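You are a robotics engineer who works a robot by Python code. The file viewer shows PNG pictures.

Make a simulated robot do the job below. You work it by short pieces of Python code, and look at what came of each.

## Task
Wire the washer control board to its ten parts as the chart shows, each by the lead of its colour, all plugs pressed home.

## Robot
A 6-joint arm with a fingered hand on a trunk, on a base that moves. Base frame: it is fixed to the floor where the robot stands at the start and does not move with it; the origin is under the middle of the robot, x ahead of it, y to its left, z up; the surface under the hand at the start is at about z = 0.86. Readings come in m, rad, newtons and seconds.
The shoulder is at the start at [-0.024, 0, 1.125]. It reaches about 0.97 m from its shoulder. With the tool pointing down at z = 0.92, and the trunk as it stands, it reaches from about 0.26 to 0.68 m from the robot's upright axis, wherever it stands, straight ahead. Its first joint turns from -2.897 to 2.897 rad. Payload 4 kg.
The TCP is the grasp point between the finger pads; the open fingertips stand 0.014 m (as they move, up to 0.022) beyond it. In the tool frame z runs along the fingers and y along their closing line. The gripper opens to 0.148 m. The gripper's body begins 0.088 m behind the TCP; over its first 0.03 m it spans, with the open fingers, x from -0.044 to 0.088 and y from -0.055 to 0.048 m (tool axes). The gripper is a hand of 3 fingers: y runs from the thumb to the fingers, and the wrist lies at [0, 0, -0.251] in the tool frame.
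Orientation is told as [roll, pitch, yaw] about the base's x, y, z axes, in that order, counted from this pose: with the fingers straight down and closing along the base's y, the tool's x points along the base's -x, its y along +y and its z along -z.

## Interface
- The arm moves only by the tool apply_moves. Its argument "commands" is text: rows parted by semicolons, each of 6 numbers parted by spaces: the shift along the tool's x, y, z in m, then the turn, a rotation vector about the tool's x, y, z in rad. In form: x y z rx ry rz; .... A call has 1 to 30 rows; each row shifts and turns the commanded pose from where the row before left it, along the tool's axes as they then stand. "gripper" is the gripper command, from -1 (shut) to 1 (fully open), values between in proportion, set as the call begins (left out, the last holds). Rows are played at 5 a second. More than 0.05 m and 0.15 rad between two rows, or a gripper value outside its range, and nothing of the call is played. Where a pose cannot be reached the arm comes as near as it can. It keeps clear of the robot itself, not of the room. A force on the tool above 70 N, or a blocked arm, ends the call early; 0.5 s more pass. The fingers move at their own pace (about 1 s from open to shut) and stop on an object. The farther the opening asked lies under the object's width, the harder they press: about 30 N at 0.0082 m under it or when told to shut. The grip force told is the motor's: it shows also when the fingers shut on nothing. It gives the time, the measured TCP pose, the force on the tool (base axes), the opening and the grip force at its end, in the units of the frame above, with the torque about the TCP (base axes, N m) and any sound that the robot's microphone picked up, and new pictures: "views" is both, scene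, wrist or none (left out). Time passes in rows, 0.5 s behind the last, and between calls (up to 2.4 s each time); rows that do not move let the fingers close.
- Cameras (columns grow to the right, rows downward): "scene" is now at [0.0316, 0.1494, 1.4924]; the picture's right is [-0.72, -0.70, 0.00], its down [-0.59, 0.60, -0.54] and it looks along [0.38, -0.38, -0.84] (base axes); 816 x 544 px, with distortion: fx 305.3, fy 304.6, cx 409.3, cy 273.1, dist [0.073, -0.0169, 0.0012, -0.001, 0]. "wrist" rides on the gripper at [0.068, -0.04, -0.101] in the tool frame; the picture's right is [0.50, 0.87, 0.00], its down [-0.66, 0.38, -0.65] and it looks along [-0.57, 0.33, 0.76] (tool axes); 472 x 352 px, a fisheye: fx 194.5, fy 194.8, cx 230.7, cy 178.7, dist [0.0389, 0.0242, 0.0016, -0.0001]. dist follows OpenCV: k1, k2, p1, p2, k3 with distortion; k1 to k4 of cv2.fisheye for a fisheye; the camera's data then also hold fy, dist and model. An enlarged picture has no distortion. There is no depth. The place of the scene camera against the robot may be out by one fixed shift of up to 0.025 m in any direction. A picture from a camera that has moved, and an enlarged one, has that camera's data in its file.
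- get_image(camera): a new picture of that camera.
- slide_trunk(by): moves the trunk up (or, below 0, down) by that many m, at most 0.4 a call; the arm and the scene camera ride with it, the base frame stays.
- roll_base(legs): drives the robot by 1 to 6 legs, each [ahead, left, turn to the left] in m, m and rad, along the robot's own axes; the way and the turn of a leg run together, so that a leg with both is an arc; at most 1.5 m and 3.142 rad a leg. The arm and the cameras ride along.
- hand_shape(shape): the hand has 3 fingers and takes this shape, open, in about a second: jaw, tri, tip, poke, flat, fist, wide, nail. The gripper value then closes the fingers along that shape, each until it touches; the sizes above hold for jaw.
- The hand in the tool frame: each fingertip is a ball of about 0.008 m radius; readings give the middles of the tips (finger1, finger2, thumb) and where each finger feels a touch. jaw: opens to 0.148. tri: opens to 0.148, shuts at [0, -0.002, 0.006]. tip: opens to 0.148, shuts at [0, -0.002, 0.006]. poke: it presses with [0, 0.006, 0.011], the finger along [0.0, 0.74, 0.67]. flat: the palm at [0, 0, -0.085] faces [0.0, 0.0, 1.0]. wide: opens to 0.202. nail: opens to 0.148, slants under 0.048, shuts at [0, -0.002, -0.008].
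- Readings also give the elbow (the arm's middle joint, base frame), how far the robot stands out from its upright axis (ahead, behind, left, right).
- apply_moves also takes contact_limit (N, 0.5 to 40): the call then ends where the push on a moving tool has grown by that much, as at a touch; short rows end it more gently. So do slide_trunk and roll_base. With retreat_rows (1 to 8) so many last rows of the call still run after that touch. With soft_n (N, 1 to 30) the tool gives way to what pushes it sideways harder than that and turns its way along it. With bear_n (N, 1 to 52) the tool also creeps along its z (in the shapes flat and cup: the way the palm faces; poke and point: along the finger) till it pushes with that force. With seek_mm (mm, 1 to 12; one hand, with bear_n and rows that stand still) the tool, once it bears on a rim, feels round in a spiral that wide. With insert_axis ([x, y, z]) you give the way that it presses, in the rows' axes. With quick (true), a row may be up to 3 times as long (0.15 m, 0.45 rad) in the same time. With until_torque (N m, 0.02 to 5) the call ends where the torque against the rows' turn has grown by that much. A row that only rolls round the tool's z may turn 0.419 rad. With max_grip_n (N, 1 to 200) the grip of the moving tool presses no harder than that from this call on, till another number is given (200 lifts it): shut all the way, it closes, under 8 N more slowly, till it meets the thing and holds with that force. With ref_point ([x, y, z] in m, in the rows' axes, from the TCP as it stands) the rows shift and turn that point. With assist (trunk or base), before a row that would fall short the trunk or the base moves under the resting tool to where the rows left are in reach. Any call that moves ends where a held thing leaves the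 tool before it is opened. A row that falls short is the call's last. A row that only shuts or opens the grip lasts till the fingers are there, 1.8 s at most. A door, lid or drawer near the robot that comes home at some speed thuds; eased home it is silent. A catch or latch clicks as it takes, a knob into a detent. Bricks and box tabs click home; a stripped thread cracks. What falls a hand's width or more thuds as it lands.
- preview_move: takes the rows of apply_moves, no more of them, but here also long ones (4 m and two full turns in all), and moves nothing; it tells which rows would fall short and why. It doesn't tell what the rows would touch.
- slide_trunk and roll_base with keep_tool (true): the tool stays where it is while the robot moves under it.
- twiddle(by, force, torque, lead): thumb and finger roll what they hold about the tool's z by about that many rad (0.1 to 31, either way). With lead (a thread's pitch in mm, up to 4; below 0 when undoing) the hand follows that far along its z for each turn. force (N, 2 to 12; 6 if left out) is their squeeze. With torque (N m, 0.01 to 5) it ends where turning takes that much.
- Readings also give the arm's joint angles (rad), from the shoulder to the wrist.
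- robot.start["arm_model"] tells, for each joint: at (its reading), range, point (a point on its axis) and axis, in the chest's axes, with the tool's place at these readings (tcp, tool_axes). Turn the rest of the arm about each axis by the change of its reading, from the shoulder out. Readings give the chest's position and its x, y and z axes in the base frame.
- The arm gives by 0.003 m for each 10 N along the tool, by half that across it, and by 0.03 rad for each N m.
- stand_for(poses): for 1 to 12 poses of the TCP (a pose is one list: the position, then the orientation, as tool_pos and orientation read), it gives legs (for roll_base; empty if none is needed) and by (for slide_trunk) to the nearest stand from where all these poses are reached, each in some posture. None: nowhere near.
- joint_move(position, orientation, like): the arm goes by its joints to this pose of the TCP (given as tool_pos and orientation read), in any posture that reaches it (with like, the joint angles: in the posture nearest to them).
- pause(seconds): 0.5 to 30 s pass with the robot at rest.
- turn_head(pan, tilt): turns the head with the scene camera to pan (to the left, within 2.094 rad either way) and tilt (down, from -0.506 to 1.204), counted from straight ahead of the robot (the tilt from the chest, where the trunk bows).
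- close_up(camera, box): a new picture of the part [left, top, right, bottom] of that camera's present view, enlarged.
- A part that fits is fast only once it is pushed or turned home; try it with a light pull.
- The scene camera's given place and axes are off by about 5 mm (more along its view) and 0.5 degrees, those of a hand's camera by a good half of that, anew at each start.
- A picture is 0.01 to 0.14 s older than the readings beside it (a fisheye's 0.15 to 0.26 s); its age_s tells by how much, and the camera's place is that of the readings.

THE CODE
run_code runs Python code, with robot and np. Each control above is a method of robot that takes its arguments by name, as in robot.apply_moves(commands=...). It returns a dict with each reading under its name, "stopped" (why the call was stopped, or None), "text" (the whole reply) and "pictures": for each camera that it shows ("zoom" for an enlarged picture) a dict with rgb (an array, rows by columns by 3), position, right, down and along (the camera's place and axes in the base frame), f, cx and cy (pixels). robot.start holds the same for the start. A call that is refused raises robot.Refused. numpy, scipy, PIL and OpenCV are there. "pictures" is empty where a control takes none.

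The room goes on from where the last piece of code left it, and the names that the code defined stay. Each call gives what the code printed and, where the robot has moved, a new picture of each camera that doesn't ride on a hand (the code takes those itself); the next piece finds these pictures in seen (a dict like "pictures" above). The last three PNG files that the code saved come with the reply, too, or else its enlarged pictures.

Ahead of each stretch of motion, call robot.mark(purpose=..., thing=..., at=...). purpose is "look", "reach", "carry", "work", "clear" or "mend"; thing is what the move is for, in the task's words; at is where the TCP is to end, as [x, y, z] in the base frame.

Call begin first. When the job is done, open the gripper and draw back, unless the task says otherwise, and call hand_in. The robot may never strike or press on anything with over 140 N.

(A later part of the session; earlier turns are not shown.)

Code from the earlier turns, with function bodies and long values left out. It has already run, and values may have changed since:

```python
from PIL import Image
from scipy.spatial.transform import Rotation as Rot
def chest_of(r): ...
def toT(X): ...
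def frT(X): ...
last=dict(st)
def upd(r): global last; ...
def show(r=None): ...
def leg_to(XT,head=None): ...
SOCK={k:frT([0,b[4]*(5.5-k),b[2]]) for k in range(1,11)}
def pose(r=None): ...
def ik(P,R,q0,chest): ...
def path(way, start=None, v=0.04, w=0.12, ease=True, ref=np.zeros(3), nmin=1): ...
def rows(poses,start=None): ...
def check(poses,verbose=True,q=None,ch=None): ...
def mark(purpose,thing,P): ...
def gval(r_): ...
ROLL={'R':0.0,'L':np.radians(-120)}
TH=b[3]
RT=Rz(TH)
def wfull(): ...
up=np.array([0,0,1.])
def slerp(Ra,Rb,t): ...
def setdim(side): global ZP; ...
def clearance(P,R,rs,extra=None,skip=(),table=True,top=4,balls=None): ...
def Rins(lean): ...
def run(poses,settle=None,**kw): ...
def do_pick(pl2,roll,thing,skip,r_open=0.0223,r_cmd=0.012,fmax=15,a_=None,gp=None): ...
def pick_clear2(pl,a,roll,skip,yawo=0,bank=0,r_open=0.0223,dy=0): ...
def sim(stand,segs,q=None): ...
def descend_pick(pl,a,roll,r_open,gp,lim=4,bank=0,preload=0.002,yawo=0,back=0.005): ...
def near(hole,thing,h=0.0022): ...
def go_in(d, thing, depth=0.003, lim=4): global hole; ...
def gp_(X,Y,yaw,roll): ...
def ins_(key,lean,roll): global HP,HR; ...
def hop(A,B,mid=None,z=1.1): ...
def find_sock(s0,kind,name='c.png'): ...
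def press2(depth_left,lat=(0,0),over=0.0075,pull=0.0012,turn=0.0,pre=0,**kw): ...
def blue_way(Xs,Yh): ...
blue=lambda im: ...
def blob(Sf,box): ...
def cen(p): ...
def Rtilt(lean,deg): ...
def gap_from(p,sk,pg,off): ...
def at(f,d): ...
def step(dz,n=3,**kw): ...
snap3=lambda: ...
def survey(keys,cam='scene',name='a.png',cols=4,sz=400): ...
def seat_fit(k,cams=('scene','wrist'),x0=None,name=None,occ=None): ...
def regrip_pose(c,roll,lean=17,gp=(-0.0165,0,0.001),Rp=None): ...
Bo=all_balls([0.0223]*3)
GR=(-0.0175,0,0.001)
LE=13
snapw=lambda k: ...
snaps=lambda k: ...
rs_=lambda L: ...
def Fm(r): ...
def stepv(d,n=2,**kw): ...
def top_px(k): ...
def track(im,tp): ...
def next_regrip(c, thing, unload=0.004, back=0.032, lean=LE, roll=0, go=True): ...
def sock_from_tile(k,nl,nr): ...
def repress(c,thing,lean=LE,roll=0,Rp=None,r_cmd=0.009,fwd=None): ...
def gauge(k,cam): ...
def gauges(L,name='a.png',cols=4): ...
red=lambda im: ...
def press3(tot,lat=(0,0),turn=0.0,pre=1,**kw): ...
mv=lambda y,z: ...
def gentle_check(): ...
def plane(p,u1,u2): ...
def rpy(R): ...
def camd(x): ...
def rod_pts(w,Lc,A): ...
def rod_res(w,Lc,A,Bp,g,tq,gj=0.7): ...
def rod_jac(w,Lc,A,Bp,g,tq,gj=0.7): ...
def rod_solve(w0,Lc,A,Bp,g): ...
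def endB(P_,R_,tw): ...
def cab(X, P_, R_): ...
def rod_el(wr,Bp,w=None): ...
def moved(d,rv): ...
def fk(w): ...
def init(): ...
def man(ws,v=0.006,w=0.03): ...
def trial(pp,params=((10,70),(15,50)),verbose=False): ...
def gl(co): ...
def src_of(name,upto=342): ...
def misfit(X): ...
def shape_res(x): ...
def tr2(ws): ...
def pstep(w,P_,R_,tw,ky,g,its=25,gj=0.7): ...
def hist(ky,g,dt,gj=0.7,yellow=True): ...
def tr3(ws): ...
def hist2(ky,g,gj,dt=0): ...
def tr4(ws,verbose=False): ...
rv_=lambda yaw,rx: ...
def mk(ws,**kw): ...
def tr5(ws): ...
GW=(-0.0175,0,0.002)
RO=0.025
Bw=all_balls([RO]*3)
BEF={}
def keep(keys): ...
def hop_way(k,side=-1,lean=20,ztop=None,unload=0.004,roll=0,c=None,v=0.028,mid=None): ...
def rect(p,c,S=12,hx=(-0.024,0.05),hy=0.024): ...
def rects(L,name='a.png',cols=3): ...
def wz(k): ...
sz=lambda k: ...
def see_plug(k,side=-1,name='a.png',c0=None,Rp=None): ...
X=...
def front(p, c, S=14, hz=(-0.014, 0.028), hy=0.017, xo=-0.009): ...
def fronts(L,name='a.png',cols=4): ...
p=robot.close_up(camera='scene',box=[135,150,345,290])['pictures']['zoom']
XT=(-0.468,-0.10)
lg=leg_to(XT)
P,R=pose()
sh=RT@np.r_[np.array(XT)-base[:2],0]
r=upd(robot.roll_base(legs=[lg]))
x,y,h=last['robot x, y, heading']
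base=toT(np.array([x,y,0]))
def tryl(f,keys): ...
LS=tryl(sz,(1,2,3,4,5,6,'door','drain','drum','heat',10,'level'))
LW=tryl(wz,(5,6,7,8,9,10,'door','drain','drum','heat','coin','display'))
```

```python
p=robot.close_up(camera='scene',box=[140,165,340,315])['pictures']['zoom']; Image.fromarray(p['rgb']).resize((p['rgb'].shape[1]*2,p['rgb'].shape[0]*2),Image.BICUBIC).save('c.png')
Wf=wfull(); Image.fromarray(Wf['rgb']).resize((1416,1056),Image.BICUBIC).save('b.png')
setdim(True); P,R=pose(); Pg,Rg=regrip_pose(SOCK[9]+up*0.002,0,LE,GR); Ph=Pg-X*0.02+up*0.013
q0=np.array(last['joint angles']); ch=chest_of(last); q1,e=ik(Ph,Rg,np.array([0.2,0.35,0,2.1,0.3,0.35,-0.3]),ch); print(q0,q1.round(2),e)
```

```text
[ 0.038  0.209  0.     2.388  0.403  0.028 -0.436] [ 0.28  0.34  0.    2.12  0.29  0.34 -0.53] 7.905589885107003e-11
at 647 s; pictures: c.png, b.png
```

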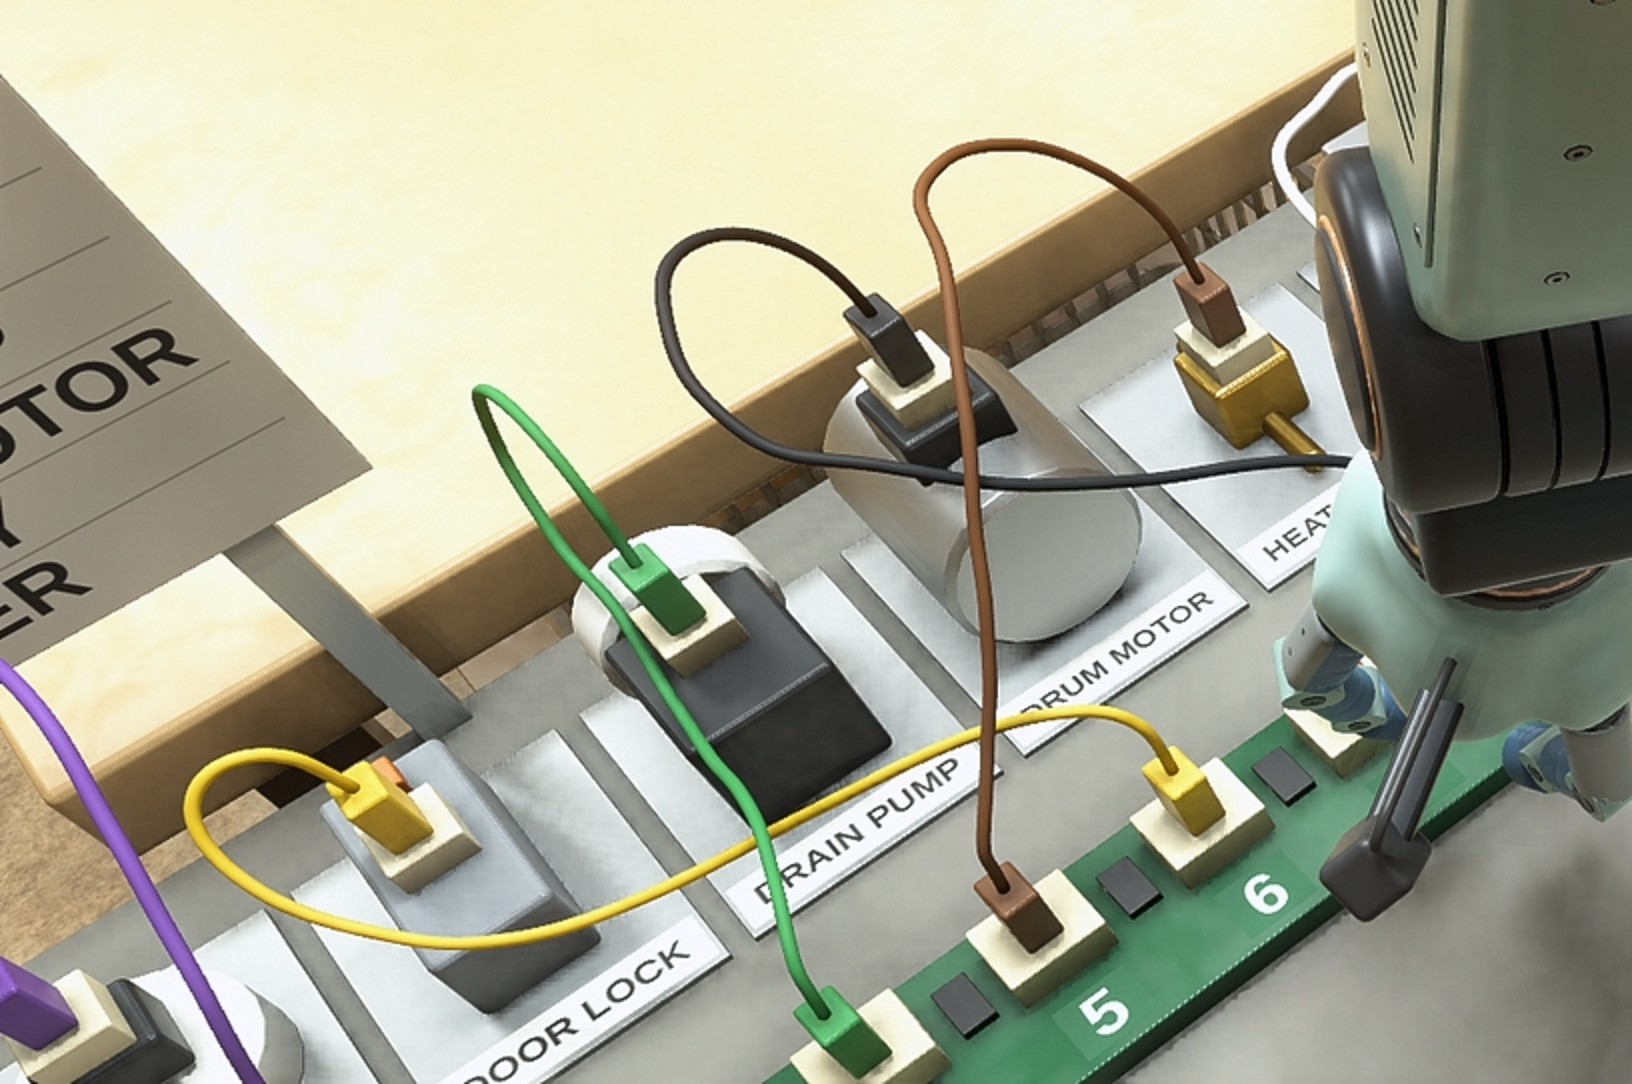

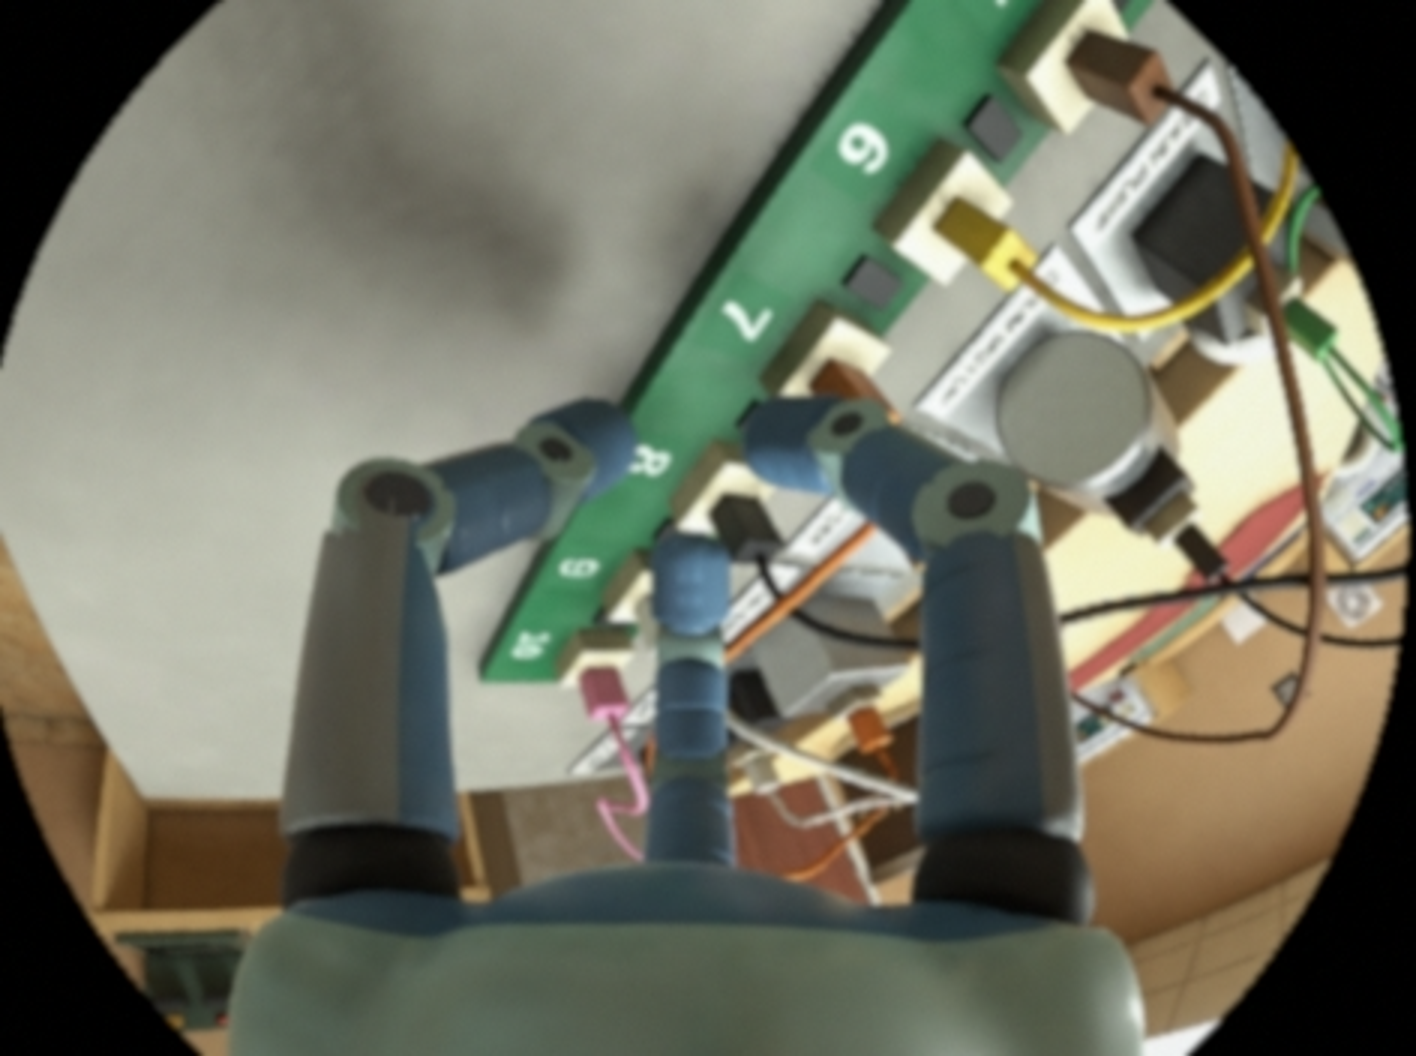

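```python
qa,e=ik(Pg-X*0.04+up*0.018+RT[:,1]*0.012,Rg,q1,ch); off=P-fk(q0,ch)[0]; Ro=R@fk(q0,ch)[1].T
pp=[]
for f in (0.06,0.22,0.45,0.68,0.88,1.0):
    p_,R_,_=fk(q0+(qa-q0)*np.array([f,f,f,f,f,min(1,f*1.3),f]),ch); pp.append((p_+off*(1-f),slerp(Ro,np.eye(3),f)@R_))
pp+=path([(Ph,Rg)],start=pp[-1],v=0.011,ease=False); Q,e=check(pp); print([clearance(P_,R_,None,top=1,balls=Bo)[0] for P_,R_ in pp]); print([toT(P_).round(3).tolist() for P_,R_ in pp]); r=robot.preview_move(commands='; '.join(rows(pp))); print(r['text'][:200])
```

```text
n 9 ikerr 0.0000 max dq [0.05 0.02 0.   0.05 0.03 0.09 0.02] end q [ 0.28  0.34  0.    2.12  0.29  0.34 -0.53] min|q6| 0.03
[(34.3, 'plug_7', 25), (32.5, 'plug_8', 51), (32.4, 'plug_8', 51), (34.3, 'plug_8', 25), (28.4, 'plug_9', 51), (22.4, 'plug_9', 51), (16.2, 'plug_9', 51), (11.2, 'plug_9', 51), (8.6, 'plug_9', 25)]
[[-0.06, -0.115, 0.931], [-0.06, -0.126, 0.929], [-0.06, -0.143, 0.926], [-0.063, -0.161, 0.925], [-0.057, -0.182, 0.926], [-0.049, -0.198, 0.927], [-0.043, -0.202, 0.926], [-0.036, -0.206, 0.924], [-0.029, -0.21, 0.922]]
every row is in reach
fingertips at the last pose, as now bent (base frame): [[0.507, -0.466, 0.919], [0.498, -0.505, 0.919], [0.471, -0.477, 0.911]]
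at 647 s; pictures: scene
```

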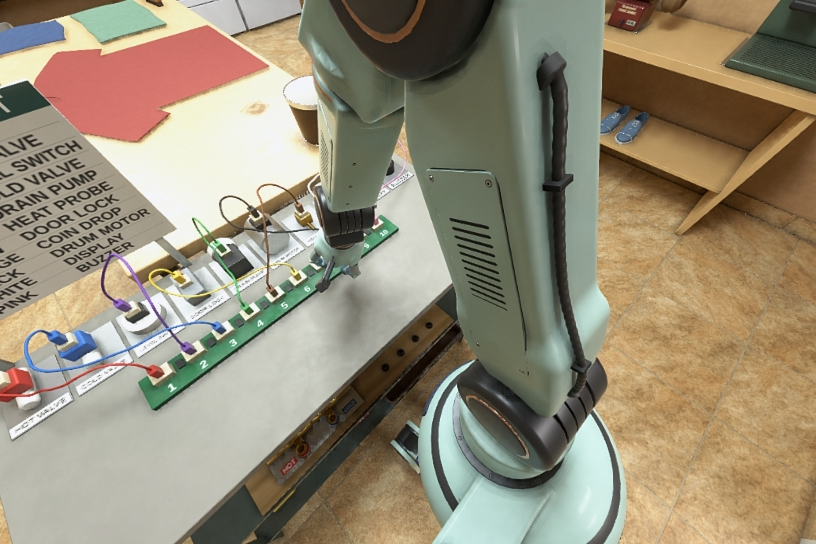

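```python
mark('mend','white plug in board socket 9',Pg); r=run(pp,settle=3)
c=see_plug(9,Rp=Rins('near'))
Wf=wfull(); Image.fromarray(Wf['rgb']).resize((944,704),Image.BICUBIC).save('b.png')
fronts(tryl(wz,(7,8,'heat','coin','display','buzzer')),'c.png',cols=3)
```

```text
t 649.6 stop None T [-0.0301 -0.2106  0.9219] F [0.1, -0.3, -0.5] M [0.02, 0.0, 0.04] gap 0.0274 gf 0.1
    {'mean force': [0.17, -0.06, 0.17], 'fingertips': [[0.0202, 0.0102, 0.006], [-0.0187, 0.0118, 0.0064], [-0.0004, -0.0221, 0.0064]], 'joint angles': [0.281, 0.349, 0.0, 2.114, 0.291, 0.346, -0.532], "joints allow a turn about the tool's z of": [3.491, -2.443], 'stops so far': 1}
score 22 shift [-5.8829  6.3423  4.1949] tilt [-0.2  2.5 -0.1]
at 650 s; pictures: scene, a.png, b.png, c.png
```

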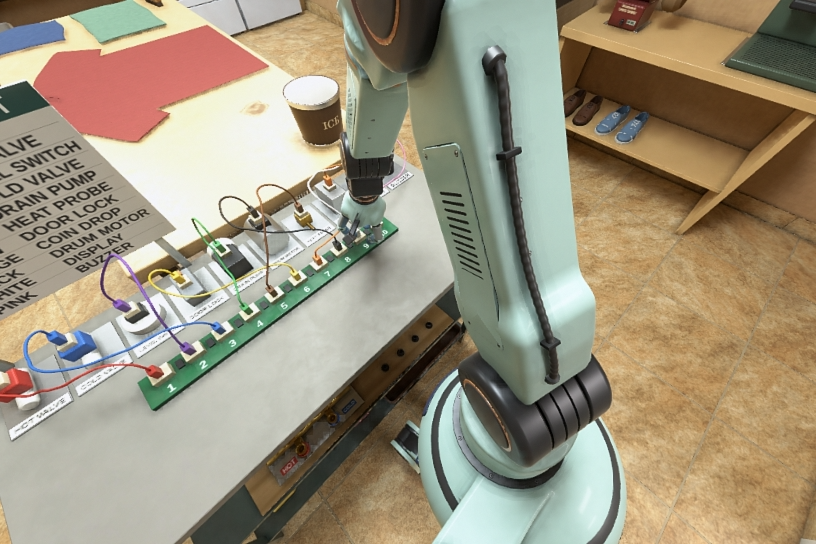

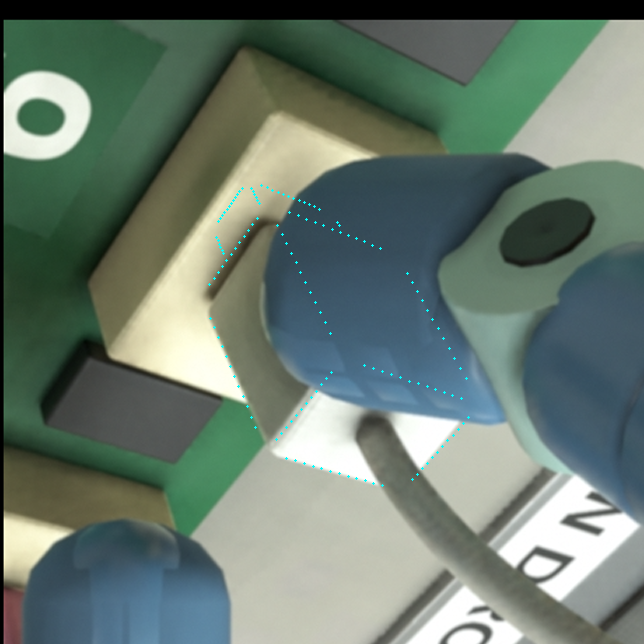

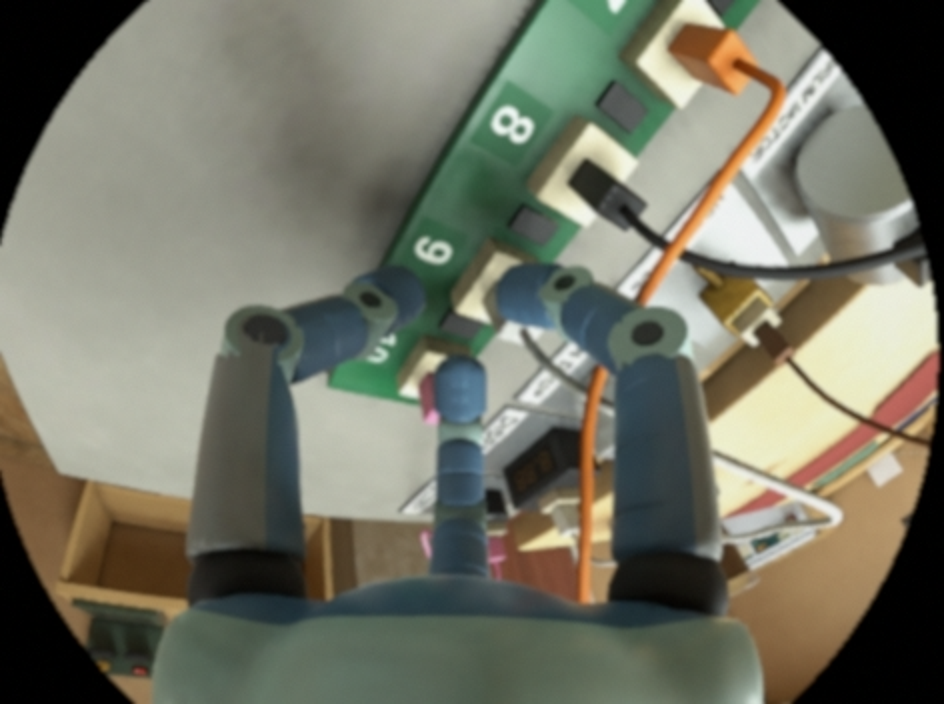

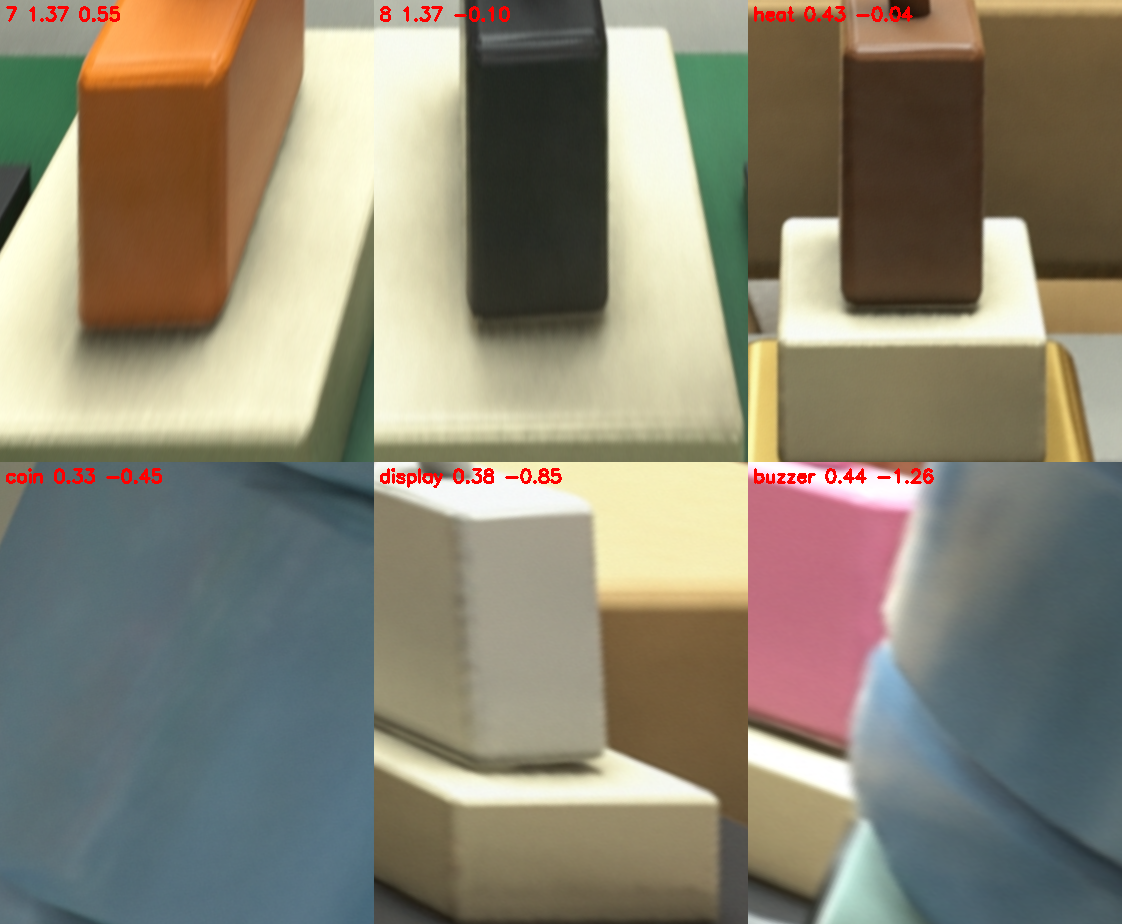

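```python
rects([(9,wz(9)),(8,wz(8))],'a.png',cols=2)
```

```text
at 650 s; pictures: a.png
```

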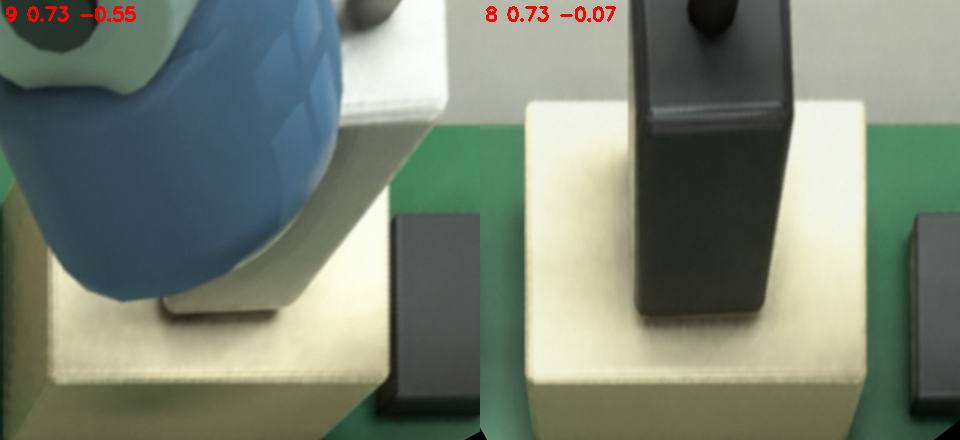

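```python
def repress(c,thing,lean=LE,roll=0,Rp=None,r_cmd=0.009,fwd=None,gp=None,deep=0.009):
    Pg,Rg=regrip_pose(c,roll,lean,GR if gp is None else gp,Rp=Rp); fwd=RT[:,0] if fwd is None else fwd
    pp=path([(Pg-fwd*0.007+up*0.005,Rg),(Pg,Rg)],v=0.007,ease=False)+[(Pg,Rg)]
    mark('mend',thing,Pg); r=run(pp,contact_limit=5)
    if r['stopped']: return r
    r=run([(Pg,Rg)]*3,gripper=gval(r_cmd),max_grip_n=16); P,R=pose(); tt=[None if t is None else (toT(P+R@np.array(t))-toT(c)).round(4) for t in r['touch']]; print('touch',tt,'F',Fm(r))
    if sum(t is not None for t in tt)<2: print('no grip'); return r
    r=run([(P-up*deep*f,R) for f in (0.25,0.5,0.72,0.9,1,1,1)],contact_limit=20); print('F',Fm(r),'sunk',(pose()[0]-P)@RT,r.get('heard')); return r
c=SOCK[9]+RT@np.array([-0.002,0.0022,0.0025])
r=repress(c,'white plug in board socket 9',deep=0.0085)
```

```text
t 650.9 stop None T [-0.0095 -0.2093  0.9099] F [-0.5, 0.5, 0.1] M [0.0, -0.01, 0.03] gap 0.0274 gf 0.1
    {'fingertips': [[0.0202, 0.0102, 0.006], [-0.0187, 0.0118, 0.0064], [-0.0004, -0.0221, 0.0064]], 'joint angles': [0.264, 0.403, 0.0, 2.058, 0.269, 0.346, -0.487], "joints allow a turn about the tool's z of": [3.491, -2.443], 'stops so far': 1}
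t 652.3 stop None T [-0.0109 -0.2061  0.911 ] F [-0.4, 0.5, -0.3] M [-0.02, 0.01, -0.02] gap 0.0044 gf 0.1
    {'mean force': [0.26, 0.39, 0.97], 'fingertips': [[0.0127, 0.0072, 0.0053], [-0.014, 0.0082, 0.0059], [-0.0004, -0.0059, 0.0063]], 'touch': [[0.0058, 0.0069, 0.0073], [-0.0066, 0.0076, 0.0069], [-0.0001, 0.0011, 0.0082]], 'joint angles': [0.258, 0.396, 0.0, 2.072, 0.264, 0.328, -0.48], "joints allow a turn about the tool's z of": [3.491, -2.443], 'stops so far': 1}
touch [array([-0.0005,  0.0075,  0.0163]), array([ 0.0001, -0.0049,  0.0168]), array([-0.0059,  0.0016,  0.0141])] F [0.1478 0.4448 0.97  ]
t 653.8 stop None T [-0.0132 -0.2078  0.9062] F [-2.8, -0.9, 14.6] M [-0.02, -0.11, 0.01] gap 0.004 gf 16.6
    {'mean force': [-3.07, 0.02, 15.05], 'fingertips': [[0.0112, 0.0047, 0.0052], [-0.0121, 0.0058, 0.0053], [-0.0003, -0.0013, 0.0039]], 'touch': [[0.0063, 0.0043, 0.0052], [-0.0062, 0.006, 0.0048], [0.0001, 0.0029, 0.0053]], 'joint angles': [0.258, 0.403, 0.0, 2.08, 0.283, 0.305, -0.499], "joints allow a turn about the tool's z of": [3.491, -2.443], 'stops so far': 1}
F [-2.9664 -0.7912 15.05  ] sunk [-0.0023 -0.0017 -0.0048] None
at 654 s; pictures: scene
```

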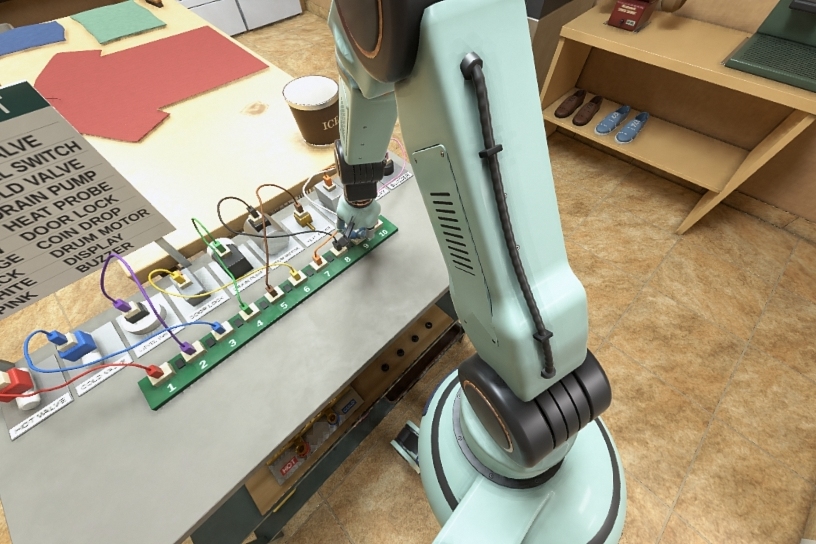

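```python
setdim(False); P,R=pose(); Yv=RT[:,1]; dC=RT@np.array([-0.002,0.002,0.0015])
Pg,Rg=regrip_pose(SOCK['display']+dC,0,13,GW,Rp=Rins(-1)); Ph=Pg-Yv*0.013+up*0.018
ul=up*0.0058-X*0.0004; pp=[(P+ul*0.6,R),(P+ul,R),(P+ul,R)]; w0=pp[-1]
pp+=path([(P-X*0.016+up*0.016,R),(frT([-0.055,-0.225,0.97]),slerp(R,Rg,0.1)),(frT([-0.02,-0.31,1.085]),slerp(R,Rg,0.5)),(frT([0.125,-0.378,1.075]),slerp(R,Rg,0.95)),(Ph-Yv*0.008+up*0.03,Rg),(Ph,Rg)],start=w0,v=0.032,w=0.135)
Q,e=check(pp); print(min(clearance(P_,R_,None,top=1,balls=Bw)[0] for P_,R_ in pp[5:])); print(Q[::3].round(2)); q,e2=ik(Pg-up*0.008,Rg,Q[-1],chest_of(last)); print(q.round(2),e2)
r=robot.preview_move(commands='; '.join(rows(pp)[:30])); print(r['text'][:300])
```

```text
n 22 ikerr 0.0047 max dq [0.05 0.18 0.   0.35 0.04 0.18 0.15] end q [ 0.49  1.19  0.    0.34  0.26  1.61 -2.06] min|q6| 0.30
(8.1, 'plug_display', 51)
[[ 0.26  0.4   0.    2.08  0.28  0.3  -0.5 ]
 [ 0.26  0.39  0.    2.08  0.27  0.31 -0.49]
 [ 0.34  0.23  0.    2.17  0.35  0.41 -0.75]
 [ 0.47  0.17  0.    1.96  0.35  0.78 -1.17]
 [ 0.58  0.3   0.    1.64  0.34  1.08 -1.58]
 [ 0.56  0.64  0.    1.06  0.3   1.38 -1.84]
 [ 0.52  1.11  0.    0.21  0.28  1.8  -1.98]
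 [ 0.5   1.23  0.    0.21  0.26  1.68 -2.04]]
[ 0.47  1.12  0.    0.54  0.26  1.47 -2.07] 3.956056004356563e-12
would fall short: row 18 (row 18: the arm is stretched; short by 0.016 m and 0.035 rad; no clear posture reaches the last pose from here; it does with the base 0.1 m ahead and 0.0 to the left; it does with the tool turned by [-0.07, -0.244, -0.052] rad about the base axes; with assist the robot look
at 654 s; pictures: scene
```

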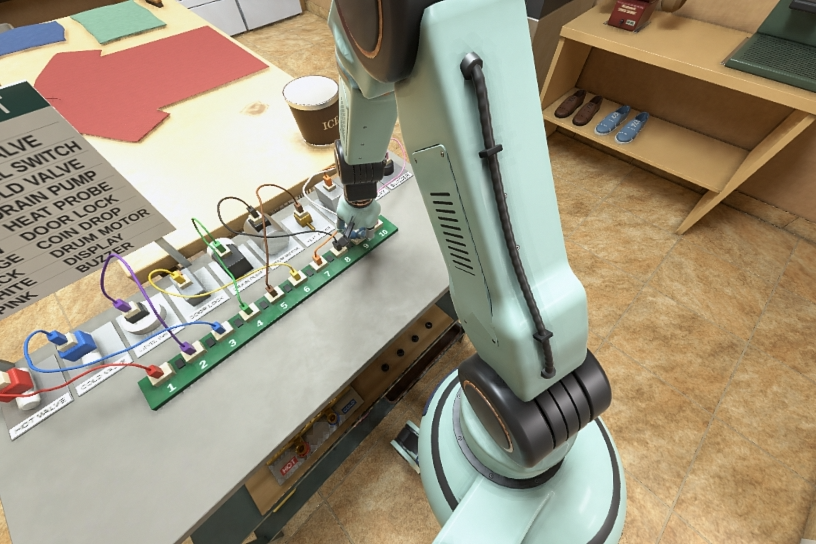

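```python
def tgrip(c,side,lean,tilt):
    Rp=Rins(side); Rq=Rot.from_rotvec(-RT[:,1]*np.radians(tilt)).as_matrix()@Rp; c2=c+(Rp-Rq)@np.array(GW); rl=0 if side<0 else ROLL['L']
    return c2,Rq,rl,regrip_pose(c2,rl,lean,GW,Rp=Rq)
tl=lambda R_,d:Rot.from_rotvec(-RT[:,1]*np.radians(d)).as_matrix()@R_
c2,Rq,rl,(Pg,Rg)=tgrip(SOCK['display']+dC,-1,10,7); Ph=Pg-Yv*0.013+up*0.018-X*0.001
pp=[(P+ul*0.6,R),(P+ul,R),(P+ul,R)]; w0=pp[-1]
pp+=path([(P-X*0.016+up*0.016,R),(frT([-0.055,-0.225,0.97]),slerp(R,Rg,0.1)),(frT([-0.02,-0.31,1.075]),slerp(R,Rg,0.5)),(frT([0.115,-0.375,1.06]),tl(slerp(R,Rg,0.95),6)),(Ph-Yv*0.008+up*0.03-X*0.005,tl(Rg,2)),(Ph,Rg)],start=w0,v=0.032,w=0.135)
Q,e=check(pp); print(min(clearance(P_,R_,None,top=1,balls=Bw)[0] for P_,R_ in pp[5:])); print(Q[:,3].round(2)); print(clearance(Pg-up*0.004,Rg,None,top=2,balls=Bw,skip=('plug_display',)))
r=robot.preview_move(commands='; '.join(rows(pp)[:30])); print(r['text'][:300])
for t_ in (0,7):
    _,_,_,(Pb,Rb)=tgrip(SOCK['buzzer']+dC,1,13,t_); q,e2=ik(Pb+up*0.02+Yv*0.013,Rb,Q[-1],chest_of(last)); print(q.round(2),e2,clearance(Pb-up*0.004,Rb,None,top=3,balls=Bw,skip=('plug_buzzer',)))
```

```text
n 21 ikerr 0.0000 max dq [0.05 0.09 0.   0.15 0.03 0.12 0.16] end q [ 0.5   0.94  0.    0.84  0.29  1.24 -2.16] min|q6| 0.30
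(9.4, 'plug_display', 51)
[2.08 2.08 2.08 2.08 2.12 2.16 2.18 2.14 2.07 1.98 1.88 1.79 1.71 1.6  1.46 1.31 1.17 1.05 0.96 0.88 0.84 0.84]
[(6.5, 'display_s', 25), (11.4, 'display', 77)]
every row is in reach
fingertips at the last pose, as now bent (base frame): [[0.613, -0.676, 0.947], [0.635, -0.681, 0.95], [0.621, -0.685, 0.949]]
[ 0.41  0.98  0.    0.77 -0.17  1.18 -0.86] 9.713353401463301e-10 [(7.1, 'buzzer_s', 51), (10.6, 'display', 19), (11.2, 'plug_display', 9)]
[ 0.43  0.87  0.    1.01 -0.13  0.95 -0.85] 6.198375764836493e-11 [(6.6, 'buzzer_s', 77), (10.6, 'display', 19), (11.1, 'plug_display', 9)]
at 654 s; pictures: scene
```

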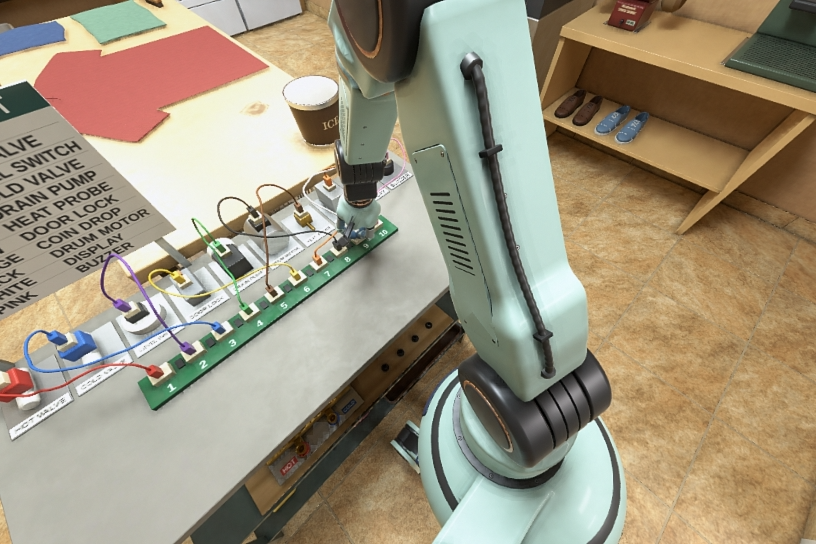

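```python
c2,Rq,rl,(Pg,Rg)=tgrip(SOCK['buzzer']+dC,1,10,3); Ph=Pg+Yv*0.009+up*0.019-X*0.001
pp=[(P+ul*0.6,R),(P+ul,R),(P+ul,R)]; w0=pp[-1]
pp+=path([(P-X*0.016+up*0.016,R),(frT([-0.055,-0.225,0.97]),slerp(R,Rg,0.1)),(frT([-0.02,-0.33,1.07]),slerp(R,Rg,0.5)),(frT([0.12,-0.42,1.04]),tl(slerp(R,Rg,0.95),6)),(Ph+Yv*0.002+up*0.03-X*0.005,tl(Rg,2)),(Ph,Rg)],start=w0,v=0.032,w=0.135)
Q,e=check(pp); cl=min(clearance(P_,R_,None,top=1,balls=Bw)[0] for P_,R_ in pp[5:]); print(cl)
r=robot.preview_move(commands='; '.join(rows(pp)[:30])); print(r['text'][:100])
if e<0.002 and cl[0]>4 and 'every row' in r['text']:
    mark('mend','pink plug at the buzzer',Pg); r=run(pp,gripper=gval(RO),settle=3); print(r.get('heard'))
    rects([('buzzer',wz('buzzer'))]+tryl(sz,(7,8,9,10,'coin')),'b.png'); c=see_plug('buzzer',1)
```

```text
n 21 ikerr 0.0000 max dq [0.04 0.1  0.   0.15 0.05 0.11 0.06] end q [ 0.44  0.95  0.    0.83 -0.09  1.12 -0.91] min|q6| 0.30
(9.1, 'plug_buzzer', 51)
every row is in reach
fingertips at the last pose, as now bent (base frame): [[0.609, -0.726, 0.934]
t 658.7 stop None T [ 0.1519 -0.4266  0.9378] F [0.2, 0.3, 0.2] M [0.0, 0.0, 0.0] gap 0.0351 gf 0.1
    {'mean force': [0.14, -0.17, -0.3], 'fingertips': [[0.0222, 0.0131, 0.0063], [-0.0216, 0.0119, 0.005], [-0.001, -0.0246, 0.0058]], 'joint angles': [0.442, 0.981, 0.0, 0.801, -0.087, 1.133, -0.913], "joints allow a turn about the tool's z of": [3.84, -2.094], 'stops so far': 1}
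None
score 27 shift [-0.3389  2.519   0.1244] tilt [0.3 1.2 0.6]
at 659 s; pictures: scene, b.png, a.png
```

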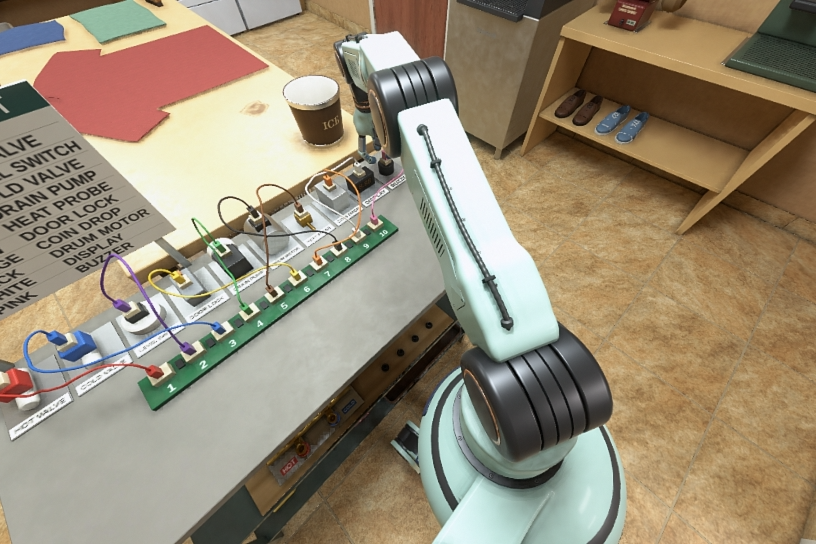

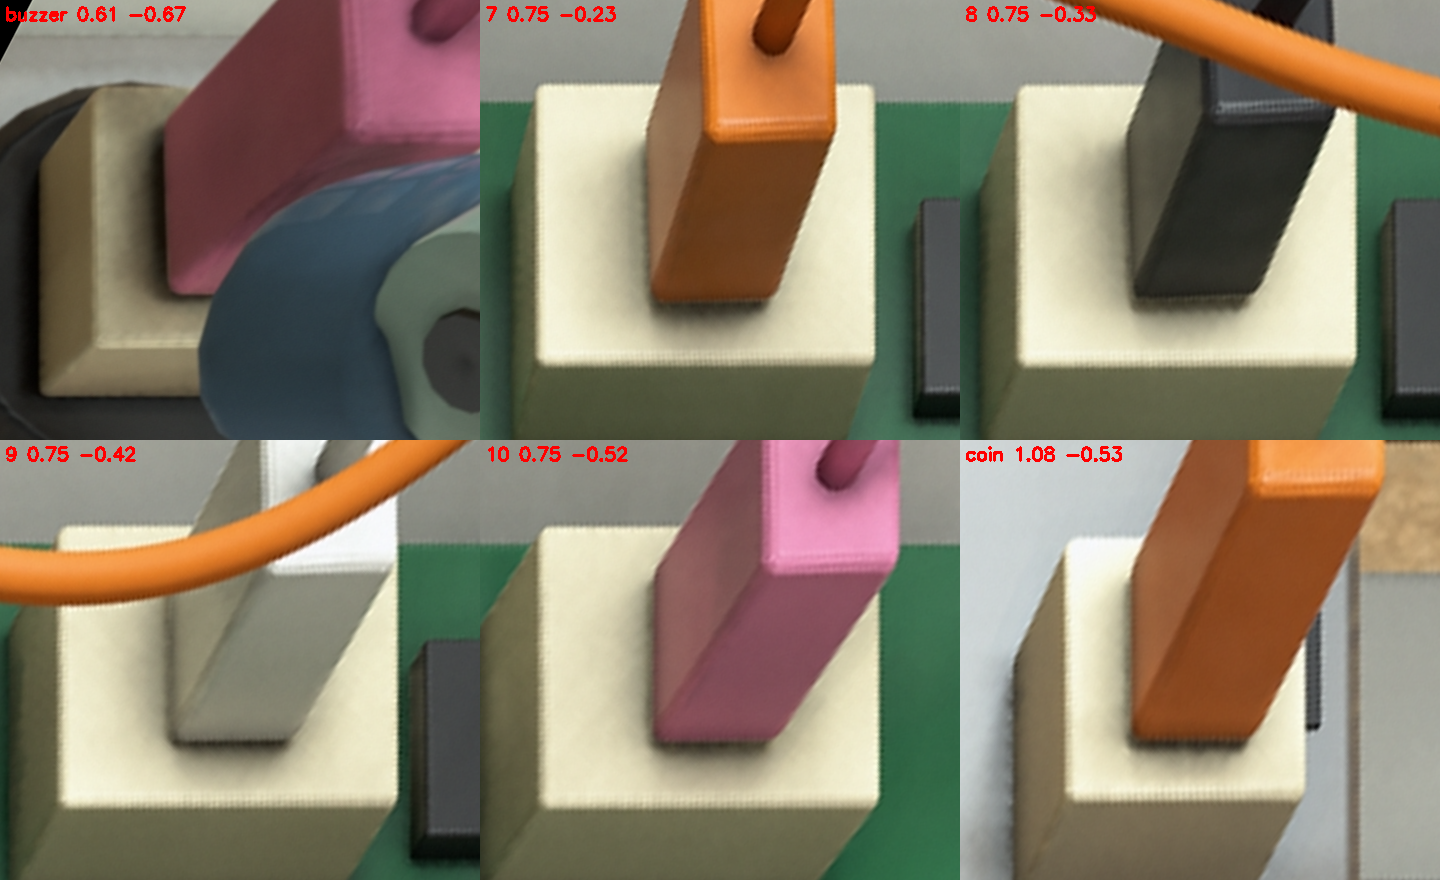

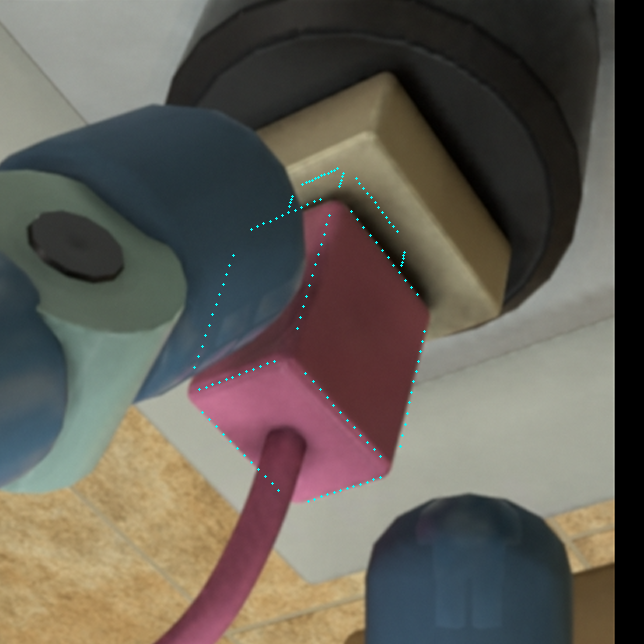

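```python
pre=wz('buzzer'); c2,Rq,rl,(Pg,Rg)=tgrip(c+up*0.0005,1,10,3)
r=repress(c2,'pink plug at the buzzer',lean=10,roll=rl,Rp=Rq,r_cmd=0.010,fwd=-Yv,gp=GW,deep=0.0105)
```

```text
t 659.6 stop None T [ 0.1537 -0.438   0.9312] F [-0.1, 0.2, 0.0] M [0.0, 0.01, 0.02] gap 0.0351 gf 0.1
    {'fingertips': [[0.0222, 0.0131, 0.0063], [-0.0216, 0.0119, 0.005], [-0.001, -0.0246, 0.0058]], 'joint angles': [0.452, 1.004, 0.0, 0.777, -0.087, 1.126, -0.922], "joints allow a turn about the tool's z of": [3.84, -2.094], 'stops so far': 1}
t 660.7 stop None T [ 0.1513 -0.4355  0.9297] F [-0.3, 0.1, 0.0] M [-0.01, 0.01, -0.02] gap 0.0168 gf 3.5
    {'mean force': [0.01, 0.01, 0.18], 'fingertips': [[0.0115, 0.0073, 0.0054], [-0.0203, 0.0105, 0.0063], [-0.0003, -0.0145, 0.0063]], 'touch': [None, [-0.0162, 0.0052, 0.0057], [-0.004, -0.0089, 0.0069]], 'joint angles': [0.45, 0.99, 0.0, 0.806, -0.089, 1.108, -0.918], "joints allow a turn about the tool's z of": [3.84, -2.094], 'stops so far': 1}
touch [None, array([ 0.0107, -0.0002,  0.0182]), array([-0.0075,  0.003 ,  0.0155])] F [0.007  0.0123 0.18  ]
t 662.4 stop None T [ 0.1506 -0.4335  0.9257] F [-1.9, 0.5, 11.3] M [-0.14, 0.01, -0.03] gap 0.0171 gf 16.0
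    {'mean force': [-2.52, 0.25, 11.7], 'fingertips': [[-0.0016, 0.0005, -0.0022], [-0.0158, 0.0109, 0.0039], [0.0003, -0.0121, 0.0048]], 'touch': [[-0.005, -0.0042, 0.001], [-0.013, 0.0067, 0.0049], [-0.0031, -0.0085, 0.0034]], 'joint angles': [0.447, 0.991, 0.0, 0.822, -0.096, 1.087, -0.908], "joints allow a turn about the tool's z of": [3.84, -2.094], 'stops so far': 1}
F [-2.4966 -0.4242 11.7   ] sunk [-0.0008  0.0021 -0.004 ] None
at 662 s; pictures: scene, 1930_zoom.png
```

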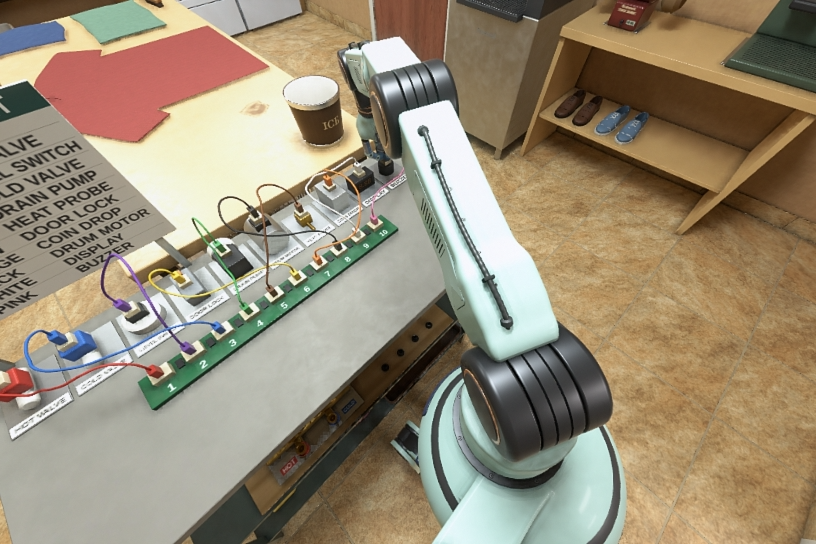

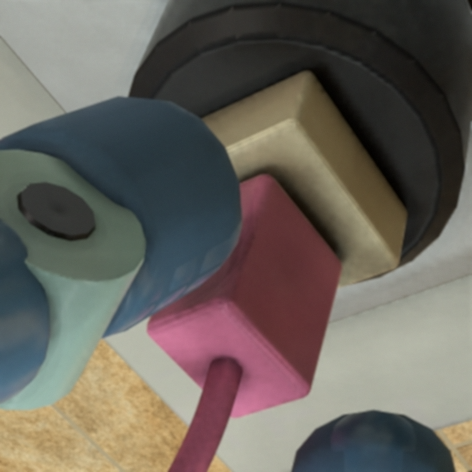

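```python
rects([('buzzer',pre),('buzzer',wz('buzzer'))],'b.png',cols=2); P,R=pose(); print([ (toT(P+R@np.array(t))-toT(SOCK['buzzer'])).round(4) for t in last['touch']],[ (toT(P+R@np.array(t))-toT(SOCK['buzzer'])).round(4) for t in last['fingertips']])
```

```text
[array([-0.0031,  0.01  ,  0.0188]), array([0.0105, 0.0079, 0.016 ]), array([-0.0076,  0.0091,  0.0163])] [array([-0.0008,  0.0158,  0.0211]), array([0.0155, 0.0077, 0.0173]), array([-0.0124,  0.01  ,  0.0144])]
at 662 s; pictures: b.png
```

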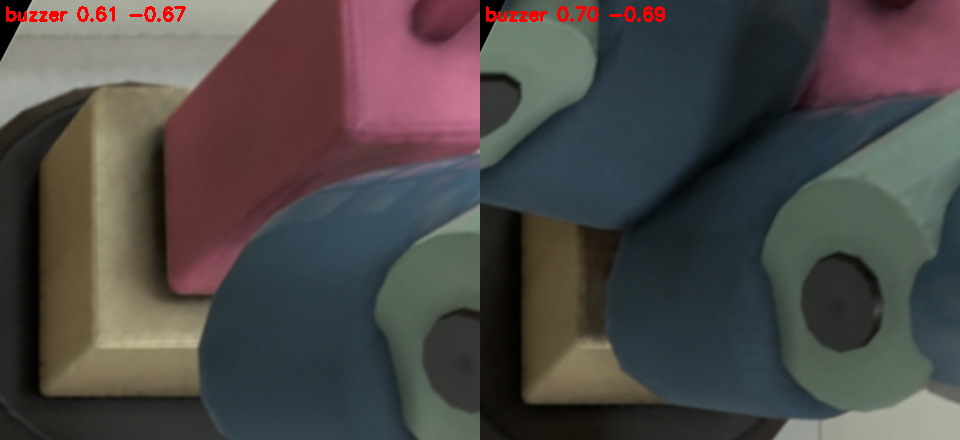

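```python
ul=up*0.0055; pp=[(P+ul*0.6,R),(P+ul,R),(P+ul,R)]; w0=pp[-1]
pp+=path([(P+Yv*0.006+up*0.024,R),(frT([0.146,-0.42,0.99]),tl(R,3))],start=w0,v=0.02); Q,e=check(pp); print(min(clearance(P_,R_,None,top=1,balls=Bw)[0] for P_,R_ in pp[4:]))
mark('clear','pink plug at the buzzer',pp[-1][0]); r=run(pp,gripper=gval(RO),settle=3); print(r.get('heard'))
rects([('buzzer',pre),('buzzer',wz('buzzer'))]+tryl(sz,('buzzer','display')),'b.png',cols=4)
```

```text
n 9 ikerr 0.0000 max dq [0.   0.04 0.   0.04 0.01 0.02 0.  ] end q [ 0.44  0.84  0.    0.93 -0.07  1.08 -0.91] min|q6| 1.08
(8.2, 'plug_buzzer', 51)
t 664.9 stop None T [ 0.1446 -0.4202  0.9837] F [0.0, 0.8, 0.7] M [-0.02, 0.02, -0.01] gap 0.0341 gf 0.0
    {'mean force': [0.09, -0.07, 0.21], 'fingertips': [[0.0224, 0.0125, 0.0066], [-0.0228, 0.0135, 0.0059], [-0.0003, -0.0247, 0.0063]], 'joint angles': [0.449, 0.841, 0.0, 0.949, -0.068, 1.066, -0.916], "joints allow a turn about the tool's z of": [3.84, -2.094], 'stops so far': 1}
None
at 665 s; pictures: scene, b.png
```

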